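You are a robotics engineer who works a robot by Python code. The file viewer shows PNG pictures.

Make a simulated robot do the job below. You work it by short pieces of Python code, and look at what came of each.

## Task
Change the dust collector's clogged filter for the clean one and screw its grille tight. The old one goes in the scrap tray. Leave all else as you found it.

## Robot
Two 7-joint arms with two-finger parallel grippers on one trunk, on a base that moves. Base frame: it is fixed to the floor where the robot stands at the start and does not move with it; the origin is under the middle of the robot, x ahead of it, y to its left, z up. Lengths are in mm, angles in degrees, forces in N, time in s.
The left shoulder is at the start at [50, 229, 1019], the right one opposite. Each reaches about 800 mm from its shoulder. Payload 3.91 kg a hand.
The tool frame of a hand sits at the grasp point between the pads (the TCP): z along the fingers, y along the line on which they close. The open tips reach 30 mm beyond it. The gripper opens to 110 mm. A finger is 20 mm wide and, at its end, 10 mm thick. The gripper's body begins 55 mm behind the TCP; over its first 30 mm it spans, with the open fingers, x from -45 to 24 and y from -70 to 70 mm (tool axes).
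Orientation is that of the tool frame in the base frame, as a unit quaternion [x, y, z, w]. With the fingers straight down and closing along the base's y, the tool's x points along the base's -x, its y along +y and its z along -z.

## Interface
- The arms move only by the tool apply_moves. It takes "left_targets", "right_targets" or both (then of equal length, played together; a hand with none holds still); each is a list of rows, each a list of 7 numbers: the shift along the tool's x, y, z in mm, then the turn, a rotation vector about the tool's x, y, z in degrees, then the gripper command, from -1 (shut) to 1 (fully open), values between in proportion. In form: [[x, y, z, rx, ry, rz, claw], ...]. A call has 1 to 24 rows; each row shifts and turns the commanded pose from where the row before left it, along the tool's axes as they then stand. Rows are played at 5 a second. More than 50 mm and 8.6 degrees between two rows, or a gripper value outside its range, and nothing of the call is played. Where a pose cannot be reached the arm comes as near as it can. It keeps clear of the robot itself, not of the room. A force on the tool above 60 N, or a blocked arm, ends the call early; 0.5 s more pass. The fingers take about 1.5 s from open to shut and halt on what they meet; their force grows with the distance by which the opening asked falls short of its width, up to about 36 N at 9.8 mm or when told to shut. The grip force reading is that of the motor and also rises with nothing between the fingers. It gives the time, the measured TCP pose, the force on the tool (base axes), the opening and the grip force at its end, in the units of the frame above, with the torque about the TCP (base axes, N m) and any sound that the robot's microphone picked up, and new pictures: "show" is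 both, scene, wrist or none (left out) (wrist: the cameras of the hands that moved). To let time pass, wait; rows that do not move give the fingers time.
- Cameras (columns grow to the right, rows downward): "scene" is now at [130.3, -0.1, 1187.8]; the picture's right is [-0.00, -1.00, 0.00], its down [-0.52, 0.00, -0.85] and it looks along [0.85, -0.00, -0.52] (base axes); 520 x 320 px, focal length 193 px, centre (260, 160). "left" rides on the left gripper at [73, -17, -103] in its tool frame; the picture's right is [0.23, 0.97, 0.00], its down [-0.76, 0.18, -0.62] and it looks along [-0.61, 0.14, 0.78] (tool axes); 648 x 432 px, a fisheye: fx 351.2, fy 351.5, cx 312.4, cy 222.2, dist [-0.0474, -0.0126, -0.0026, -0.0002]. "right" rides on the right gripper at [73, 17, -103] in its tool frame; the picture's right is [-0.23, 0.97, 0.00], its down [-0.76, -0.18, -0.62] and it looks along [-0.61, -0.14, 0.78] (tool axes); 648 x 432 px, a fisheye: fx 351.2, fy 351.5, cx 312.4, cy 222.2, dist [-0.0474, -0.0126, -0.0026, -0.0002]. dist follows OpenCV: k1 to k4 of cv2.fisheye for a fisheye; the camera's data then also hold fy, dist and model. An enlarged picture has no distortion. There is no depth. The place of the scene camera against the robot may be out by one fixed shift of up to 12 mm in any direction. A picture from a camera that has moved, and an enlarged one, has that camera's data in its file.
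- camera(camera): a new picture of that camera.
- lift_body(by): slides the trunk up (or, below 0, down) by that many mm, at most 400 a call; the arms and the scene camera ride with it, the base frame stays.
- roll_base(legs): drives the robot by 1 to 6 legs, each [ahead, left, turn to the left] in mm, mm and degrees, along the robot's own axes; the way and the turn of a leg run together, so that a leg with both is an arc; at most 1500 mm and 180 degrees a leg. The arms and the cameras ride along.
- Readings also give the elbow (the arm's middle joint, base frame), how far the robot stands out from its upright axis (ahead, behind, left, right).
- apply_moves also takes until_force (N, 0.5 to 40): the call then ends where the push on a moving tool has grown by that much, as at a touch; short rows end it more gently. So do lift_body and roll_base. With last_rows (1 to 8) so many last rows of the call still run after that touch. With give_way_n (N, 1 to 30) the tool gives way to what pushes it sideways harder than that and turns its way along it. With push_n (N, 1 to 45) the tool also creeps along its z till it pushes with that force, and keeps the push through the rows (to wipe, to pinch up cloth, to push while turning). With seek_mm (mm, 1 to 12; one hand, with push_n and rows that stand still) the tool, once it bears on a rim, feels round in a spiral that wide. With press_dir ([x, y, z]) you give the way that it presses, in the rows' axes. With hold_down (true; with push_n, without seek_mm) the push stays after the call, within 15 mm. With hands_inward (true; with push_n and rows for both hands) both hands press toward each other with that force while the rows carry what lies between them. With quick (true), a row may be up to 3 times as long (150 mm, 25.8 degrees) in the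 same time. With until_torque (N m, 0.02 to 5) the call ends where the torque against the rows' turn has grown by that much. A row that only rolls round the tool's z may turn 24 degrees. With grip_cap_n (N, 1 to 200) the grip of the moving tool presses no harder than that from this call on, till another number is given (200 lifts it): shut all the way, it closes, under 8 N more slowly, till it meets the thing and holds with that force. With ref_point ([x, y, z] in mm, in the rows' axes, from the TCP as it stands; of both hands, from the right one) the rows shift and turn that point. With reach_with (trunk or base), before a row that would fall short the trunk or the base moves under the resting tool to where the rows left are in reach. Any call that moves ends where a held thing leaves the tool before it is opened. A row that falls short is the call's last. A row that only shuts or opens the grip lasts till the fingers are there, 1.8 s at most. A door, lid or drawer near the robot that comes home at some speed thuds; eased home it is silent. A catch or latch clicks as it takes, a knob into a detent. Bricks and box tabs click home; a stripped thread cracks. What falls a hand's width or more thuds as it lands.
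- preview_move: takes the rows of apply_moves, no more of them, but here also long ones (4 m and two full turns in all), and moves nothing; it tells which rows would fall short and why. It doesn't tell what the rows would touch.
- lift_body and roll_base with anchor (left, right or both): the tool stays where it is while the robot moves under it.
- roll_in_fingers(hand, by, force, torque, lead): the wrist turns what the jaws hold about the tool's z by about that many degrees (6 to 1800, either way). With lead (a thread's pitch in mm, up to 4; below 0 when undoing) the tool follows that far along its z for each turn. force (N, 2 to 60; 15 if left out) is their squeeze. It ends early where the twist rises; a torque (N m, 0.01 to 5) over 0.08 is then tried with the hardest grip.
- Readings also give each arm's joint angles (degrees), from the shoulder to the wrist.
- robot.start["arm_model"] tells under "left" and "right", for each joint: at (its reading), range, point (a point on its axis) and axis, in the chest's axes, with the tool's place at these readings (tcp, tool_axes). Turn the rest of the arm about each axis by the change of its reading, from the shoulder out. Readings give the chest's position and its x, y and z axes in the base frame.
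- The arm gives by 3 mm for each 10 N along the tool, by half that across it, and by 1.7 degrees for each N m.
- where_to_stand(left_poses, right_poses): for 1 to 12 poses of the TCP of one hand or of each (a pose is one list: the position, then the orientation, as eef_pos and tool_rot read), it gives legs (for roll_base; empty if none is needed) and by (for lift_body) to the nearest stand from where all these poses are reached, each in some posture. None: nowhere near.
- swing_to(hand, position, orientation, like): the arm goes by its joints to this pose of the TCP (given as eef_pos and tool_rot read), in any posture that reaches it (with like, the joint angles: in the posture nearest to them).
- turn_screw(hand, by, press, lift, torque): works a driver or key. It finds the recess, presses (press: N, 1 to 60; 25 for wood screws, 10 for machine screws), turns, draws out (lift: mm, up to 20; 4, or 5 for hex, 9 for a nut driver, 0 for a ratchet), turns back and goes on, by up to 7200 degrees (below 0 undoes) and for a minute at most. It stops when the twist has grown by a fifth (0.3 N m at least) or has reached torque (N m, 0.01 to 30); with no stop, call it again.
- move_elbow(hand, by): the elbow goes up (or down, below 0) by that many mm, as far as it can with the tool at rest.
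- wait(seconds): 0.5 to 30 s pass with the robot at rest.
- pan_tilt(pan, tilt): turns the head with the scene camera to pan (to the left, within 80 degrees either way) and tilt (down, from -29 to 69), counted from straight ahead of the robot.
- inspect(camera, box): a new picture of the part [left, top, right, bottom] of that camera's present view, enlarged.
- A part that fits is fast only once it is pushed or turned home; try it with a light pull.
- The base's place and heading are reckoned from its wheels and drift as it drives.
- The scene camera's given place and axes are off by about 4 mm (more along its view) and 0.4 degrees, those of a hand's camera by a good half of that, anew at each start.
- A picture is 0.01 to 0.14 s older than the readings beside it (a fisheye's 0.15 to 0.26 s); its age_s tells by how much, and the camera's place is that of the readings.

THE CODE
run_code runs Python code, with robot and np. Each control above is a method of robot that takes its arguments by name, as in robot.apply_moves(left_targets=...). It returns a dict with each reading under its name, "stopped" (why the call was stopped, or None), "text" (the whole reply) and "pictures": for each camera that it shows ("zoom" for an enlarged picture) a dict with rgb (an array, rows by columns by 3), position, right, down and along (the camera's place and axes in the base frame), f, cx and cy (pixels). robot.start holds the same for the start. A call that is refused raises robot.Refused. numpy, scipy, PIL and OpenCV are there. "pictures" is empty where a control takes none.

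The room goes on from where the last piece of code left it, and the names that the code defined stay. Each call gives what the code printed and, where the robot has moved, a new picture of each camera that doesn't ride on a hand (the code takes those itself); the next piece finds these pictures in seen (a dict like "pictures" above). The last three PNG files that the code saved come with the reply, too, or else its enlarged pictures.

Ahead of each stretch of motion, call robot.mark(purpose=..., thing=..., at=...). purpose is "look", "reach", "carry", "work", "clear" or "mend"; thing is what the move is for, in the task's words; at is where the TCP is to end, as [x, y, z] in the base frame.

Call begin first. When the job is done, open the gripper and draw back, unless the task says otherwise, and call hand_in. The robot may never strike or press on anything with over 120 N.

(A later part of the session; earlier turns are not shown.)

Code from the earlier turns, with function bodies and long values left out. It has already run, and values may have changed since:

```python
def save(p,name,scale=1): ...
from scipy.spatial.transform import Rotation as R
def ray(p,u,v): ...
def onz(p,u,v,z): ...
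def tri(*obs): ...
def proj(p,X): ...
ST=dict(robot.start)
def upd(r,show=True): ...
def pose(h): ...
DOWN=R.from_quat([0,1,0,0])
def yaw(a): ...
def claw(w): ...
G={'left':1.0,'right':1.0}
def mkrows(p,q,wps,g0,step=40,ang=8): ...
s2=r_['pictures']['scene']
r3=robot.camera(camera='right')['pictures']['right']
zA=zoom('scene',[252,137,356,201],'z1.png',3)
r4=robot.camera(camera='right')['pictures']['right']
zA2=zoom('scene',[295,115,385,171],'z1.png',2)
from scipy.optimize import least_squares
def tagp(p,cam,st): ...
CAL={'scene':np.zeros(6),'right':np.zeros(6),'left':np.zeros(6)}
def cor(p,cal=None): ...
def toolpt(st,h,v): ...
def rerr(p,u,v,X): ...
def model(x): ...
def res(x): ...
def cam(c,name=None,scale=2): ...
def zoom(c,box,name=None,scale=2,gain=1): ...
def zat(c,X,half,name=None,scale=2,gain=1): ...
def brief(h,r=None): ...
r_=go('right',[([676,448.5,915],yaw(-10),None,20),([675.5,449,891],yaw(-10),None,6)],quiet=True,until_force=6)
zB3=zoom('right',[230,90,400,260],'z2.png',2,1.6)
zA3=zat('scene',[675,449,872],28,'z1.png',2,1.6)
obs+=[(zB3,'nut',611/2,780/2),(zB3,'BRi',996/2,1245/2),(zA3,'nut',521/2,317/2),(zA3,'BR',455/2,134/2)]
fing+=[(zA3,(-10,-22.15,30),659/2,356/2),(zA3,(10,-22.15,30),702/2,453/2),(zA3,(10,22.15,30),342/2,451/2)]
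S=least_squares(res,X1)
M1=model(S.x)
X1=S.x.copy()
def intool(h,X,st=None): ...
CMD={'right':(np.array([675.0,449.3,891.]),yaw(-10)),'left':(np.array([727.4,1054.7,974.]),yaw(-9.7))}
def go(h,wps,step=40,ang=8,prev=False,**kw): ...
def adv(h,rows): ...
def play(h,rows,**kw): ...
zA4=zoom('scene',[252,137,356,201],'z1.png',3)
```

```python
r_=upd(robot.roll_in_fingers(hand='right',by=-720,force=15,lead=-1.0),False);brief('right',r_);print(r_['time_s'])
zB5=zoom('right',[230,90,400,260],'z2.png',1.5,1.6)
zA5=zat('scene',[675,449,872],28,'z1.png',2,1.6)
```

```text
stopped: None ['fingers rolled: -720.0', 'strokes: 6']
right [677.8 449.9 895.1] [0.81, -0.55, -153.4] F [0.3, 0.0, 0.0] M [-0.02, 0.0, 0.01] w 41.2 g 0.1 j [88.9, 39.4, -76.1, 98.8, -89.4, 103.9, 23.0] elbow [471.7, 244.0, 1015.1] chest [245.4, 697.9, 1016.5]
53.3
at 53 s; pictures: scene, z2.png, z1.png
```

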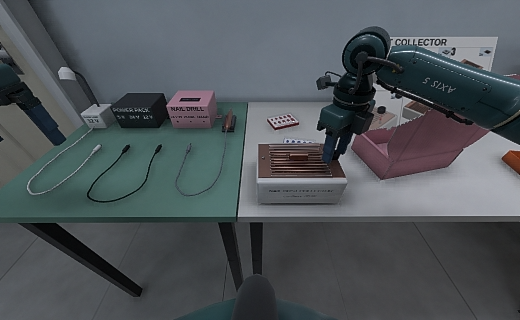

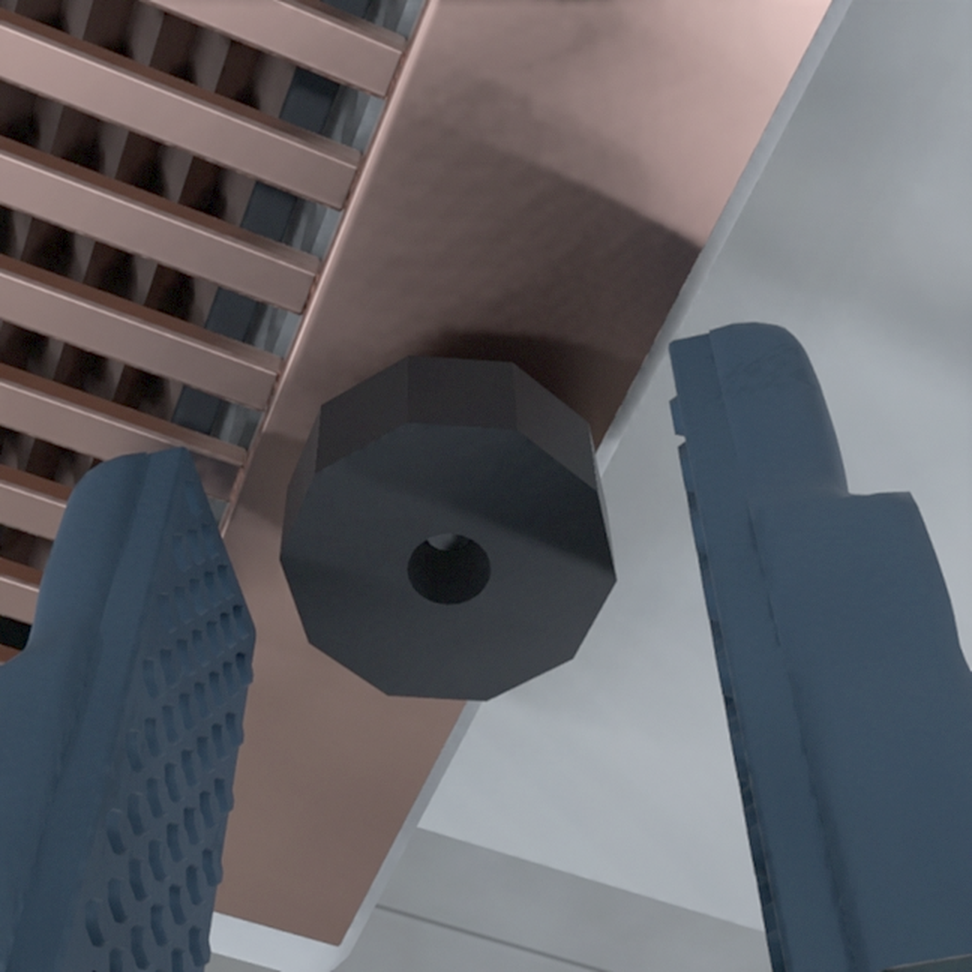

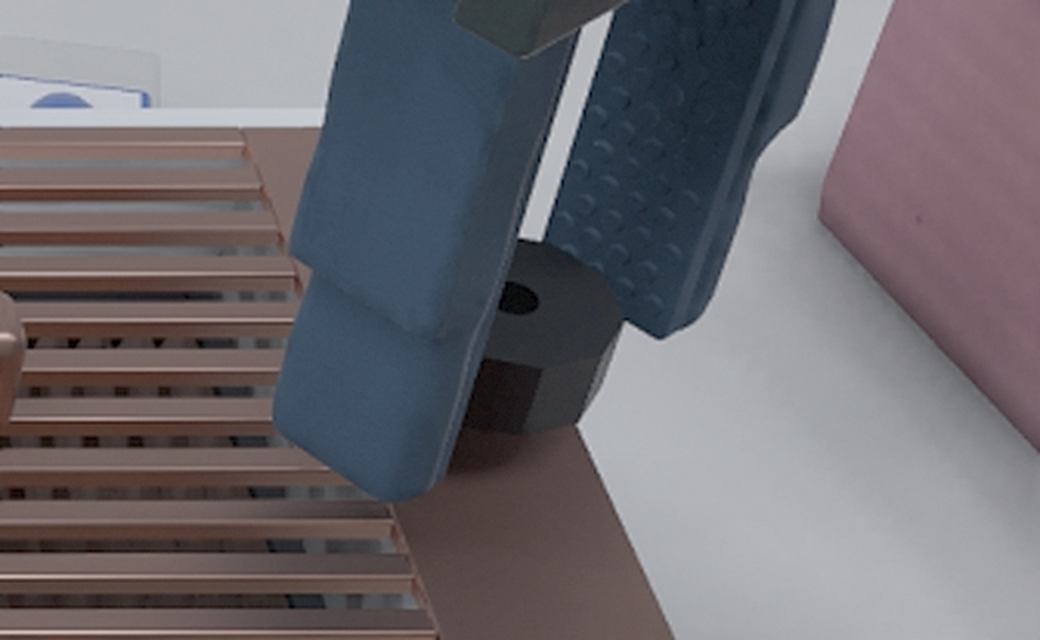

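```python
print(ST['chest axes'],ST['robot x, y, heading'])
r_=upd(robot.roll_in_fingers(hand='right',by=-1800,force=15,lead=-1.0),False);brief('right',r_);print(r_['time_s'])
print(ST['chest axes'],ST['robot x, y, heading'])
zB6=zoom('right',[230,90,400,260],'z2.png',1.5,1.6)
zA6=zat('scene',[675,449,872],28,'z1.png',2,1.6)
```

```text
[[0.9857, -0.1686, -0.0001], [0.1686, 0.9857, 0.0], [0.0001, 0.0, 1.0]] [245.0, 696.6, -9.7]
stopped: it has come off its thread and is still held ['fingers rolled: -710.0', 'strokes: 5', 'stopped: it has come off its thread and is still held']
right [677.3 448.2 900.5] [-0.55, 0.2, 16.68] F [-0.7, -0.8, -0.3] M [-0.01, 0.0, 0.02] w 26.3 g 13.4 j [91.0, 39.6, -77.4, 98.4, -87.6, 103.6, -147.2] elbow [474.1, 241.6, 1025.6] chest [244.6, 697.8, 1012.8]
80.1
[[0.9857, -0.1685, 0.0], [0.1685, 0.9857, 0.0], [0.0, 0.0, 1.0]] [245.0, 696.6, -9.7]
at 80 s; pictures: scene, z2.png, z1.png
```

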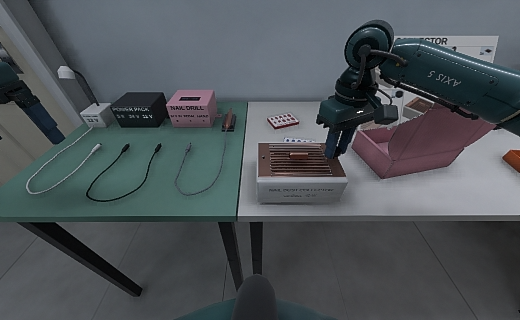

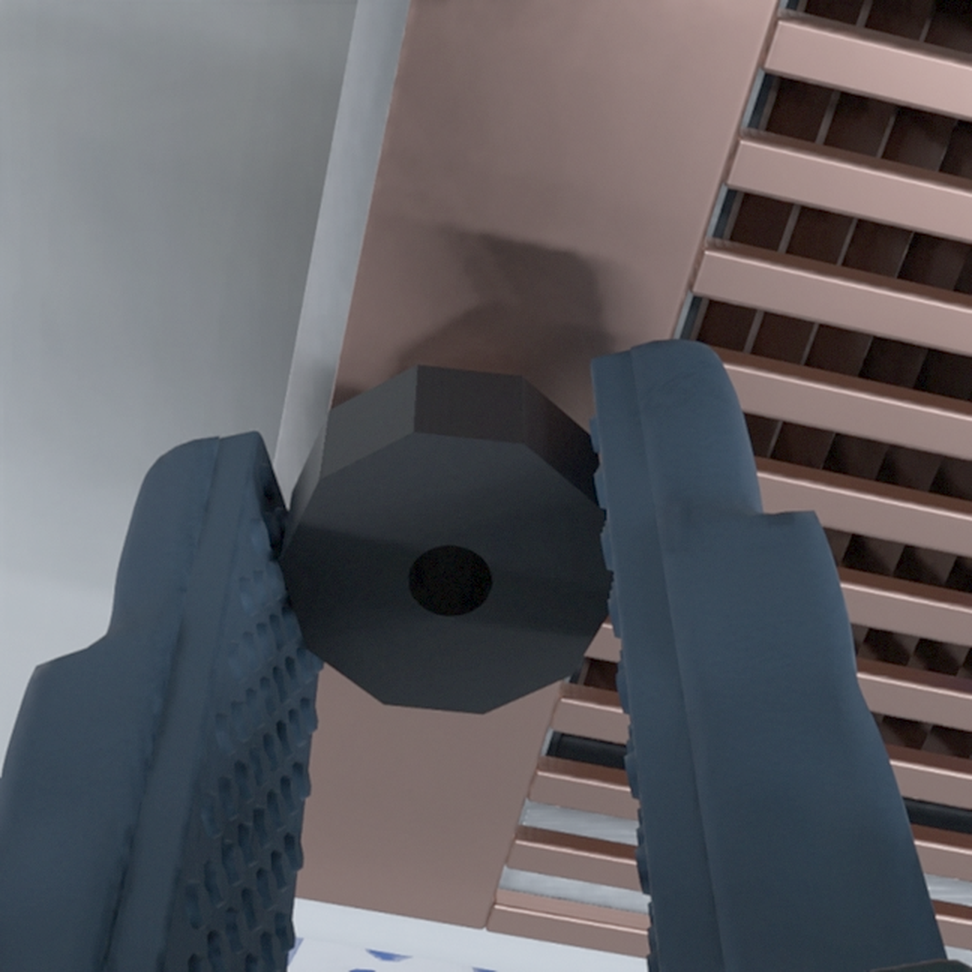

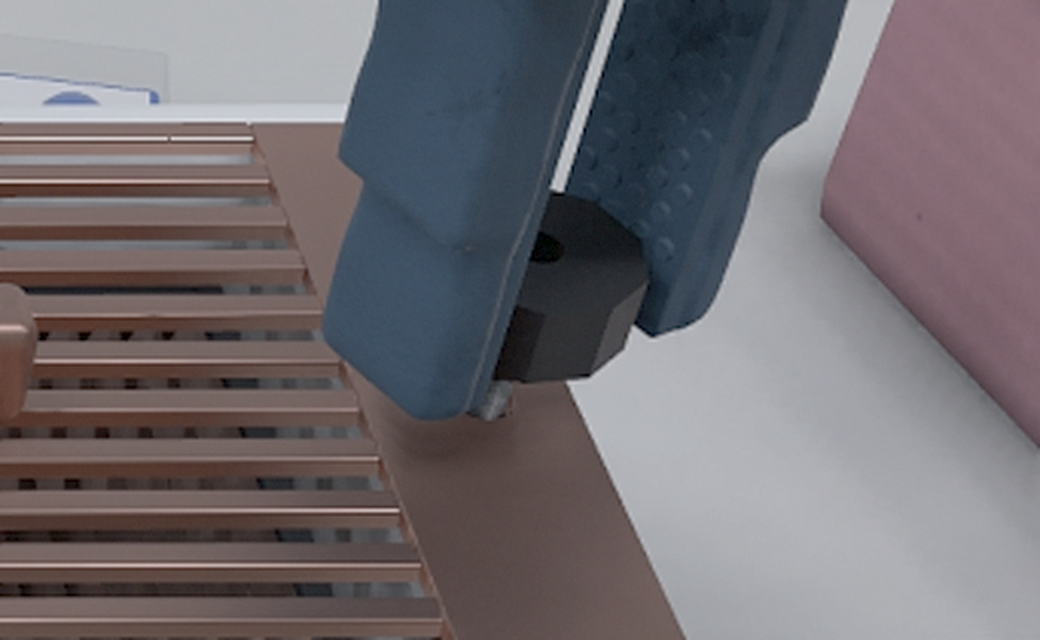

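```python
for u,v in[(700,543),(900,543),(1100,542),(845,511),(955,449)]: print(onz(cor(s2),u/2.5,v/2.5,783))
print(tri((cor(r4),300/2,279/2),(cor(r3),411/2,317/2),(cor(s2),955/2.5,449/2.5)))
CMD['right']=(np.array([676.5,449,900.5]),pose('right')[1]);CMD['left']=pose('left');brief('left')
def resample(h,wps,n):
    # rows through the waypoints, n rows in all (each waypoint: pos, rot, claw, share of rows)
    p,q=CMD[h];rows=[];g=G[h]
    for P,Q,gg,k in wps:
        P=np.array(P,float);Q=Q if Q is not None else q;g=g if gg is None else gg
        rv=(q.inv()*Q).as_rotvec(degrees=True)/k;dp=(P-p)/k
        for i in range(k):
            rows.append([float(x) for x in list(q.inv().apply(dp))+list(rv)+[g]]);q=q*R.from_rotvec(rv,degrees=True)
        p=P
    assert len(rows)==n,len(rows)
    return rows
def both(L,Rr,prev=False,**kw):
    n=sum(w[3] for w in L);a=resample('left',L,n);b=resample('right',Rr,n)
    if prev: print(robot.preview_move(left_targets=a,right_targets=b)['text']);return
    r=upd(robot.apply_moves(left_targets=a,right_targets=b,**kw),False);adv('left',a);adv('right',b)
    if r['stopped']: CMD['left']=pose('left');CMD['right']=pose('right')
    brief('left',r);brief('right');print('cmd',CMD['left'][0],CMD['right'][0]);return r
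LW=[([705,640,965],yaw(-99.4),claw(36),14)]
RW=[([676.5,449,904],None,-1,2),([676.5,449,922],None,-1,2),([600,410,915],yaw(-6),-1,5),([592,392,845],yaw(-10),-1,5)]
both(LW,RW,prev=True)
go('left',[([705,640,965],yaw(-99.4)),([688.5,530,930],None),([688.5,530,890],None),([688.5,530,960],None),([690,760,980],None)],prev=True)
```

```text
[590.8 592.2 783. ]
[561.6 418.4 783. ]
[533.4 243.8 783. ]
[601.3 450.6 783. ]
[655.4 300.  783. ]
(array([651.5, 307. , 787.7]), [2.1, 0.7, 1.7])
left [ 727.6 1054.7  974.1] [0.0, 0.0, -9.64] F [0.0, -0.2, 0.1] M [0.0, 0.0, -0.01] w 110.0 g 0.1 j [-23.4, 116.1, 30.8, 94.3, 114.1, -92.8, 17.0] elbow [452.6, 1174.1, 1138.5] chest [244.6, 697.8, 1012.8]
left hand would fall short: row 11, 12, 13, 14 (row 11: joint 1, 2 at its end (1 is at the shoulder); short by 17.0 mm and 3.0 degrees; another posture of the arm reaches the last pose; with reach_with the robot looks for a place from which the rows are in reach)
24 left hand would fall short: row 10, 11, 12, 13, 14, 15, 18 (row 10: joint 1, 2 at its end (1 is at the shoulder); short by 36.0 mm and 7.0 degrees; another posture of the arm reaches the last pose; with reach_with the robot looks for a place from which the rows are in reach)
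at 80 s; pictures: scene
```

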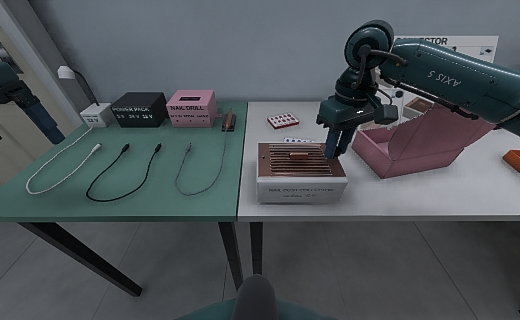

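```python
AM=robot.start['arm_model']
def fk(h,j,st=None):
    st=st or ST;m=AM[h];Rr=R.identity();t=np.zeros(3);pts=[]
    for i in range(7):
        p=np.array(m['point'][i]);a=np.array(m['axis'][i]);a=a/np.linalg.norm(a)
        pts.append(Rr.apply(p)+t)
        Ri=R.from_rotvec(a*(j[i]-m['at'][i]),degrees=True)
        t=t+Rr.apply(p-Ri.apply(p));Rr=Rr*Ri
    C=R.from_matrix(np.array(st['chest axes']).T);c=np.array(st['chest position'])
    return C.apply(Rr.apply(m['tcp'])+t)+c,C*Rr*R.from_matrix(np.array(m['tool_axes']).T),[C.apply(p)+c for p in pts]
def ik(h,P,Q,like,st=None,w=0.02):
    rg=np.array(AM[h]['range'])
    def f(j):
        p,q,_=fk(h,j,st);return np.r_[p-P,3*(q*Q.inv()).as_rotvec(degrees=True),w*(j-like)]
    s=least_squares(f,np.clip(like,rg[:,0]+1,rg[:,1]-1),bounds=(rg[:,0],rg[:,1]));return s.x,np.linalg.norm(s.fun[:6])
for h in('left','right'): print(fk(h,ST[h+'_joint angles'])[0],ST[h+'_eef_pos'])
PL=np.array([700,610,965.])
jl,e=ik('left',PL,yaw(-99.4),np.array([100,30,-85,90,100,-100,0.]));print(jl,e)
j0=np.array(ST['left_joint angles'])
for t in np.linspace(0,1,11):
    p,q,pts=fk('left',j0+(jl-j0)*t);print(p,q.apply([0,0,100]),pts[3])
print(ik('left',np.array([688.5,530,890.]),yaw(-99.4),jl))
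```

```text
[ 727.  1054.6  972.9] [727.6, 1054.7, 974.1]
[676.5 448.2 899.8] [677.3, 448.2, 900.5]
[ 103.5    9.4  -82.3   78.3  101.3 -102.2  -18.7] 0.006457338658958813
[ 727.  1054.6  972.9] [   0.2    0.  -100. ] [ 451.2 1172.6 1139.6]
[ 710.2 1105.2  952.4] [  2.2 -13.7 -99. ] [ 417.1 1202.  1096.7]
[ 701.5 1120.9  914.6] [  2.8 -29.5 -95.5] [ 403.  1216.2 1042.1]
[ 706.9 1100.3  873.9] [  0.8 -44.7 -89.5] [ 411.7 1214.2  986. ]
[ 724.2 1047.7  844.4] [ -4.6 -56.6 -82.3] [ 441.5 1196.4  939. ]
[744.9 971.8 835.2] [-13.  -62.9 -76.6] [ 486.7 1164.3  909.9]
[759.  884.  847.4] [-22.5 -62.2 -75. ] [ 538.8 1120.4  904.5]
[759.4 796.1 874.9] [-29.3 -54.1 -78.8] [ 587.8 1068.1  924.2]
[745.5 717.5 908.1] [-29.4 -39.8 -86.9] [ 624.2 1011.   966.1]
[722.8 654.6 939.1] [-19.7 -20.9 -95.8] [ 640.6  952.4 1023.5]
[700. 610. 965.] [   0.   -0. -100.] [ 633.3  895.3 1087.6]
(array([ 97.3,  -3.9, -87.3,  67.8,  95.9, -94.8, -17.6]), np.float64(0.00311425671248636))
at 80 s; pictures: none, as the robot has not moved
```

```python
robot.mark(purpose='carry',thing='thumb nut of the grille',at=[594,392,818])
RW=[([676.5,449,905],None,-1,2),([676.5,449,921],None,-1,2),([625,425,915],yaw(0),-1,3),([598,398,885],yaw(-10),-1,2),([594,392,834],yaw(-10),-1,3)]
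play('right',resample('right',RW,12))
r_=go('right',[([594,392,808],None)],step=2,until_force=3)
zA7=zoom('scene',[252,137,356,201],'z1.png',3)
zB7=zoom('right',[230,90,400,260],'z2.png',1.5,1.6)
zS7=zat('scene',[676,449,860],22,'z3.png',2,1.3)
```

```text
stopped: None ["right joints allow a turn about the tool's z of: [290.0, -50.0]"]
right [595.3 391.5 835.7] [-0.23, -0.02, -9.87] F [-0.4, 0.1, -0.9] M [-0.01, -0.01, 0.02] w 26.1 g 34.7 j [87.3, 59.8, -84.4, 118.5, -89.7, 93.8, -121.2] elbow [383.1, 180.0, 1007.3] chest [244.6, 697.6, 1012.1]
 cmd [594. 392. 834.]
stopped: stopped in row 13 (right hand): the force on the tool changed by as much as was asked; the commanded pose now lies on the row's line, as far along as the tool got ["right joints allow a turn about the tool's z of: [290.0, -50.0]", "stopped in row 13 (right hand): the force on the tool changed by as much as was asked; the commanded pose now lies on the row's line, as far along as the tool got"]
right [592.7 391.3 812.4] [-0.23, -0.02, -9.87] F [-0.2, -0.7, 0.5] M [0.01, -0.05, 0.01] w 26.1 g 34.3 j [84.6, 60.2, -85.6, 118.8, -92.6, 91.3, -121.4] elbow [382.5, 177.5, 996.9] chest [244.6, 697.6, 1012.1]
 cmd [592.7 391.3 812.4]
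at 86 s; pictures: scene, z1.png, z2.png, z3.png
```

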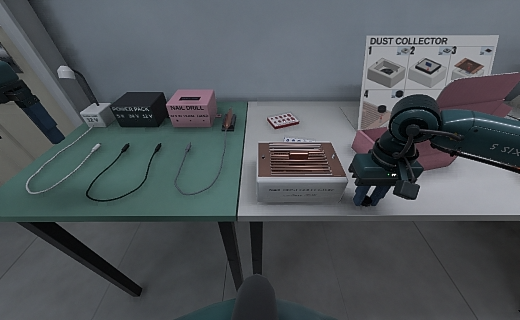

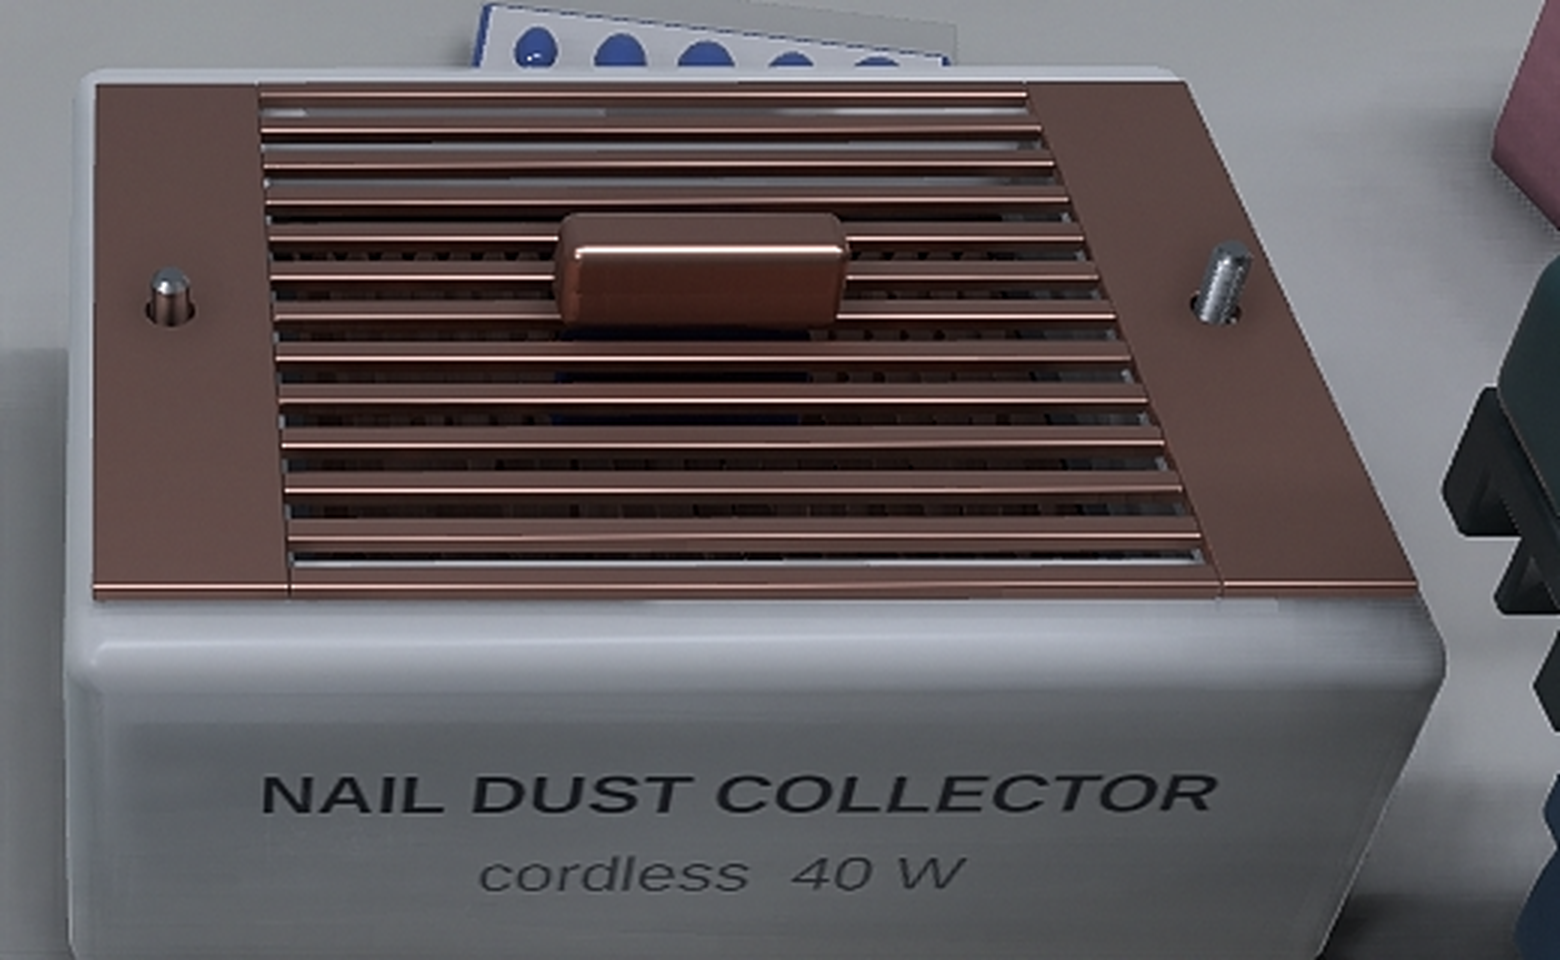

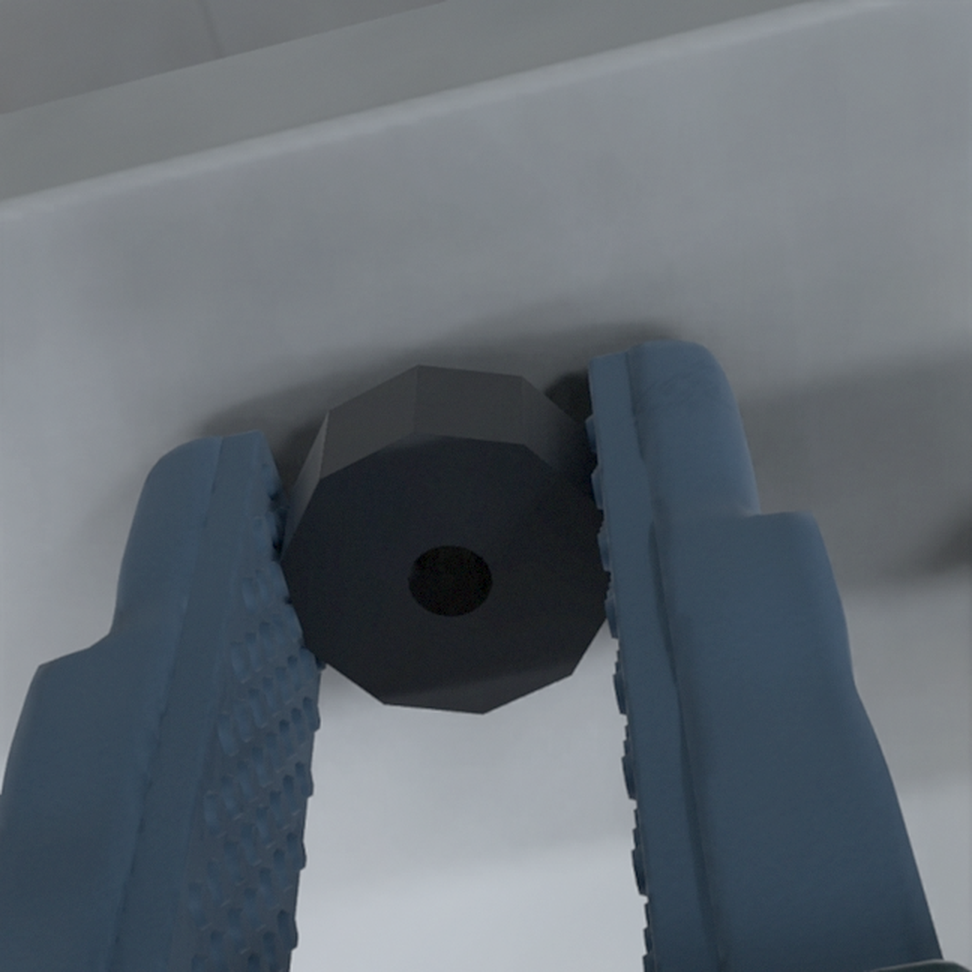

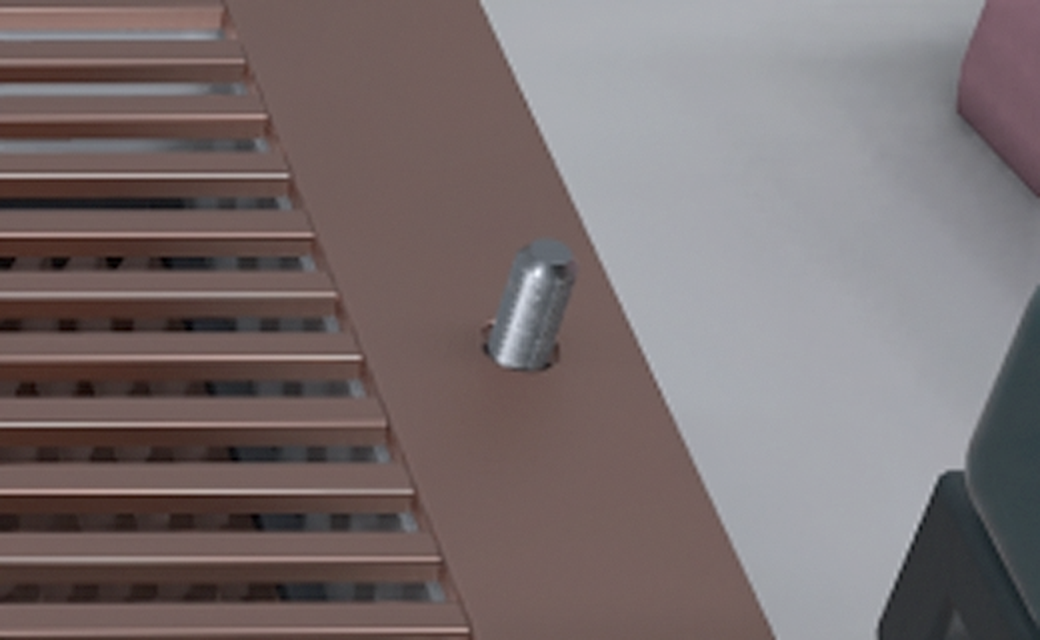

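```python
CMD['right']=(np.array([593.7,391.5,812.2]),yaw(-10))
robot.mark(purpose='clear',thing='thumb nut of the grille',at=[585,395,945])
play('right',[[0,0,0,0,0,0,claw(40)]]+resample('right',[([593.7,391.5,836],None,claw(40),2),([585,395,945],yaw(-20),claw(36),4)],6))
robot.mark(purpose='reach',thing='grille',at=[692,550,950])
PL=np.array([692,550,950.])
jl,e=ik('left',PL,yaw(-99.4),jl);print(jl)
try:
    r_=upd(robot.swing_to(hand='left',position=PL.tolist(),orientation=yaw(-99.4).as_quat().tolist(),like=jl.tolist()),False);brief('left',r_);brief('right');CMD['left']=(PL,yaw(-99.4))
except robot.Refused as ex: print(ex)
l8=cam('left','l.png');r8=cam('right','r.png')
```

```text
stopped: None ["right joints allow a turn about the tool's z of: [280.0, -60.0]"]
right [585.7 393.3 946.1] [-0.25, 0.07, -19.7] F [0.0, -0.9, -0.6] M [0.02, -0.01, -0.01] w 35.6 g 0.0 j [97.8, 57.6, -75.2, 115.5, -76.5, 107.4, -109.4] elbow [393.9, 187.5, 1041.5] chest [244.7, 697.6, 1012.1]
 cmd [585. 395. 945.]
[ 102.8   -1.3  -83.6   68.1   99.8 -100.3  -18.7]
stopped: None []
left [691.6 549.8 949.5] [0.1, -0.24, -99.33] F [-0.4, -0.1, 0.5] M [-0.01, 0.0, -0.01] w 110.0 g 0.0 j [105.9, -1.0, -88.4, 68.4, 104.4, -96.8, -19.2] elbow [620.9, 840.1, 1097.6] chest [244.6, 697.6, 1012.1]
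right [586.  393.6 945.7] [-0.25, 0.07, -19.81] F [0.5, -0.6, 0.9] M [0.0, 0.02, -0.01] w 35.6 g 0.0 j [99.3, 57.7, -77.1, 115.5, -76.2, 106.6, -109.7] elbow [391.0, 186.3, 1048.7] chest [244.6, 697.6, 1012.1]
at 93 s; pictures: scene, l.png, r.png
```

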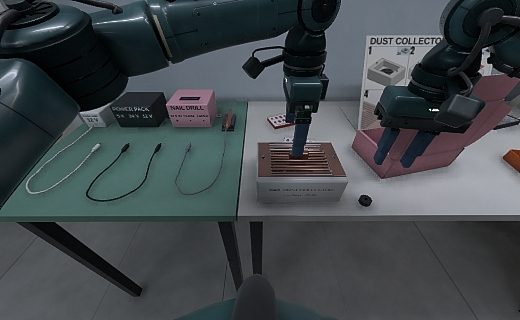

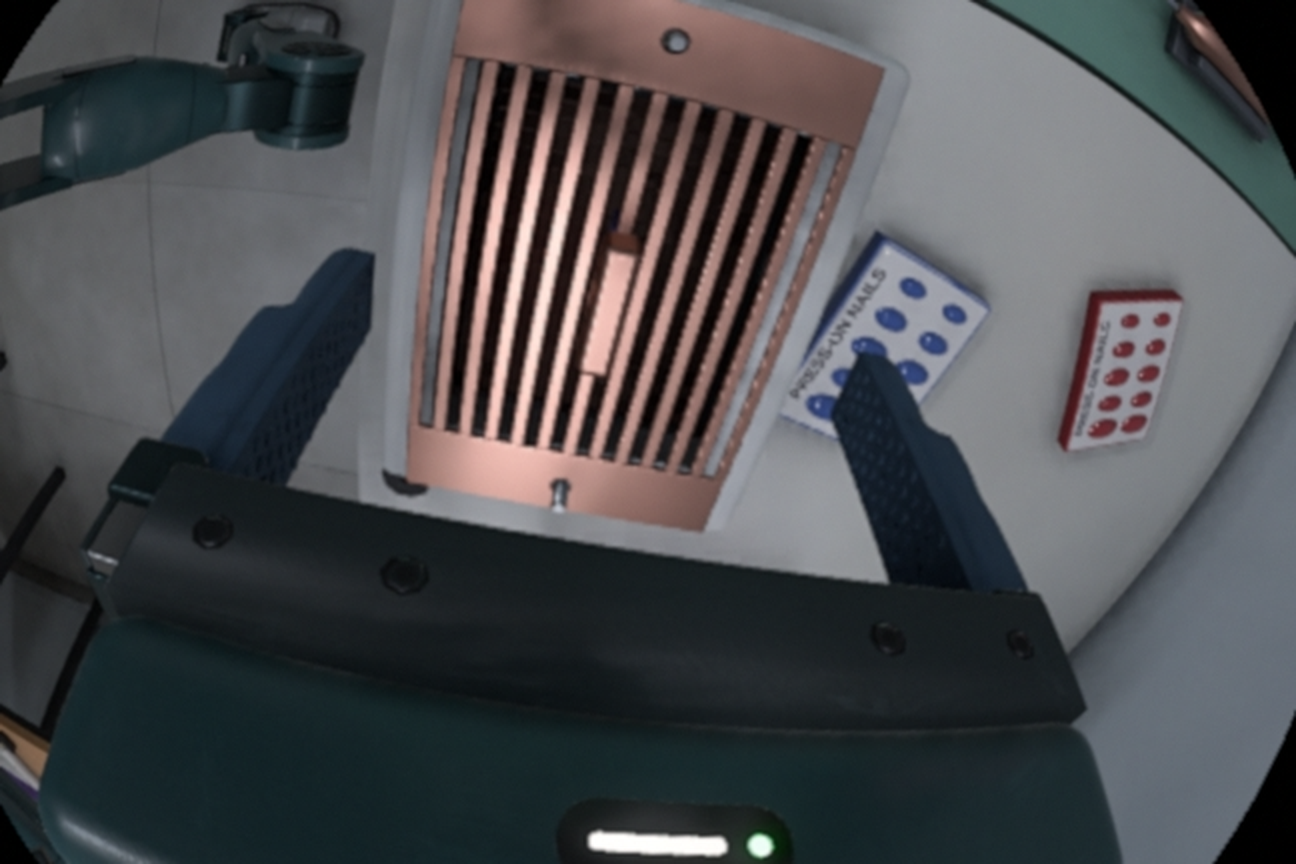

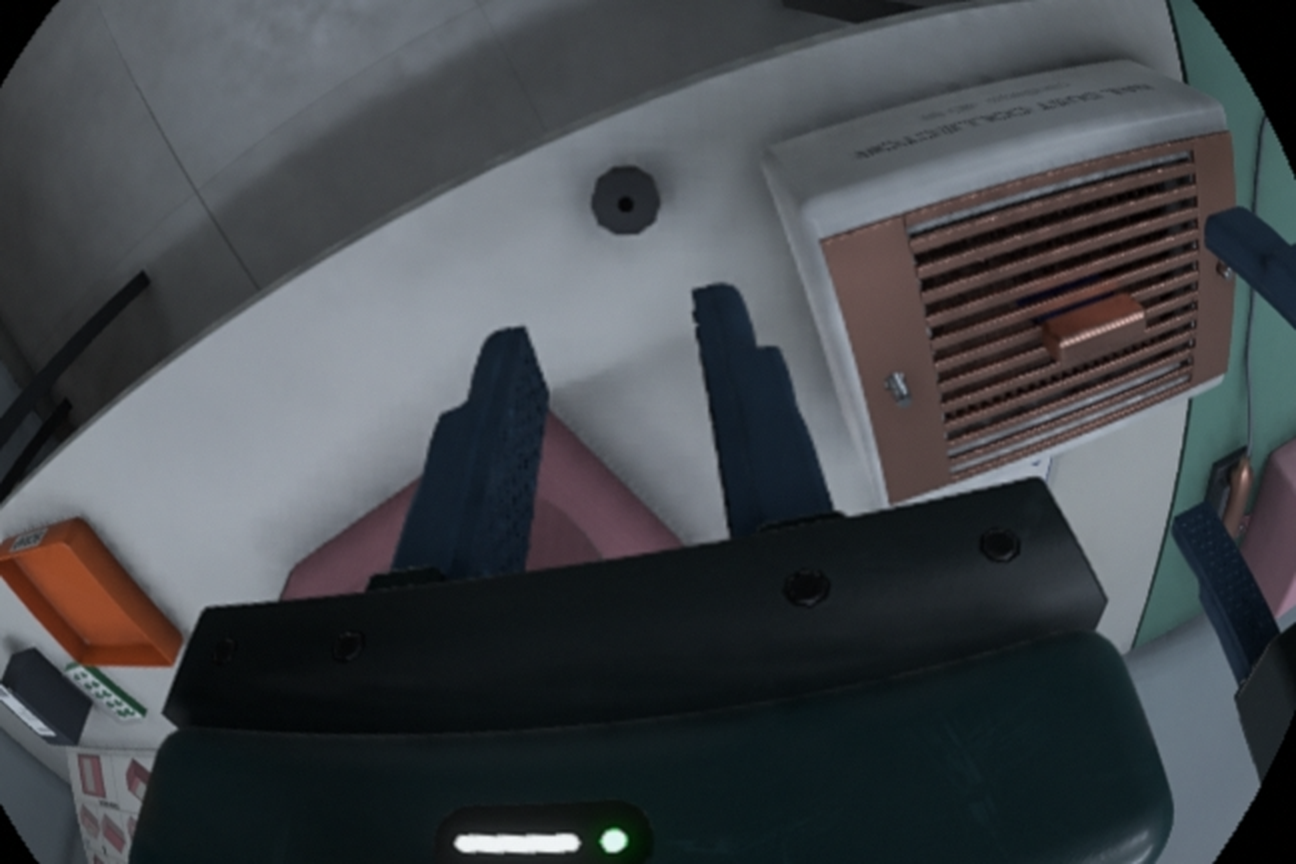

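```python
zL8=zoom('left',[190,0,460,270],'z2.png',2,1.2)
zR8=zoom('right',[400,50,640,290],'z3.png',2,1.2)
zA8=zoom('scene',[252,122,356,186],'z1.png',3,1.2)
for p in (zA,zA2,zA3,zA4,zA5,zA6,zA7,zA8): print(p['position']-p['st']['chest position'],np.round(p['along'],4).tolist())
print(intool('left',l8['position']))
```

```text
[119.9 -21.9 151.5] [0.732, -0.1254, -0.6697]
[120.  -21.8 151.4] [0.7318, -0.1254, -0.6699]
[120.  -21.9 151.5] [0.7318, -0.1254, -0.6699]
[120.  -21.9 151.5] [0.7319, -0.1251, -0.6699]
[120.6 -20.6 150.7] [0.7317, -0.1254, -0.67]
[121.3 -20.5 151.7] [0.7318, -0.1254, -0.6699]
[121.3 -20.2 151.5] [0.7318, -0.1254, -0.6699]
[121.3 -20.2 151.5] [0.7318, -0.1254, -0.6699]
[  73.9  -16.  -103.8]
at 93 s; pictures: z2.png, z3.png, z1.png
```

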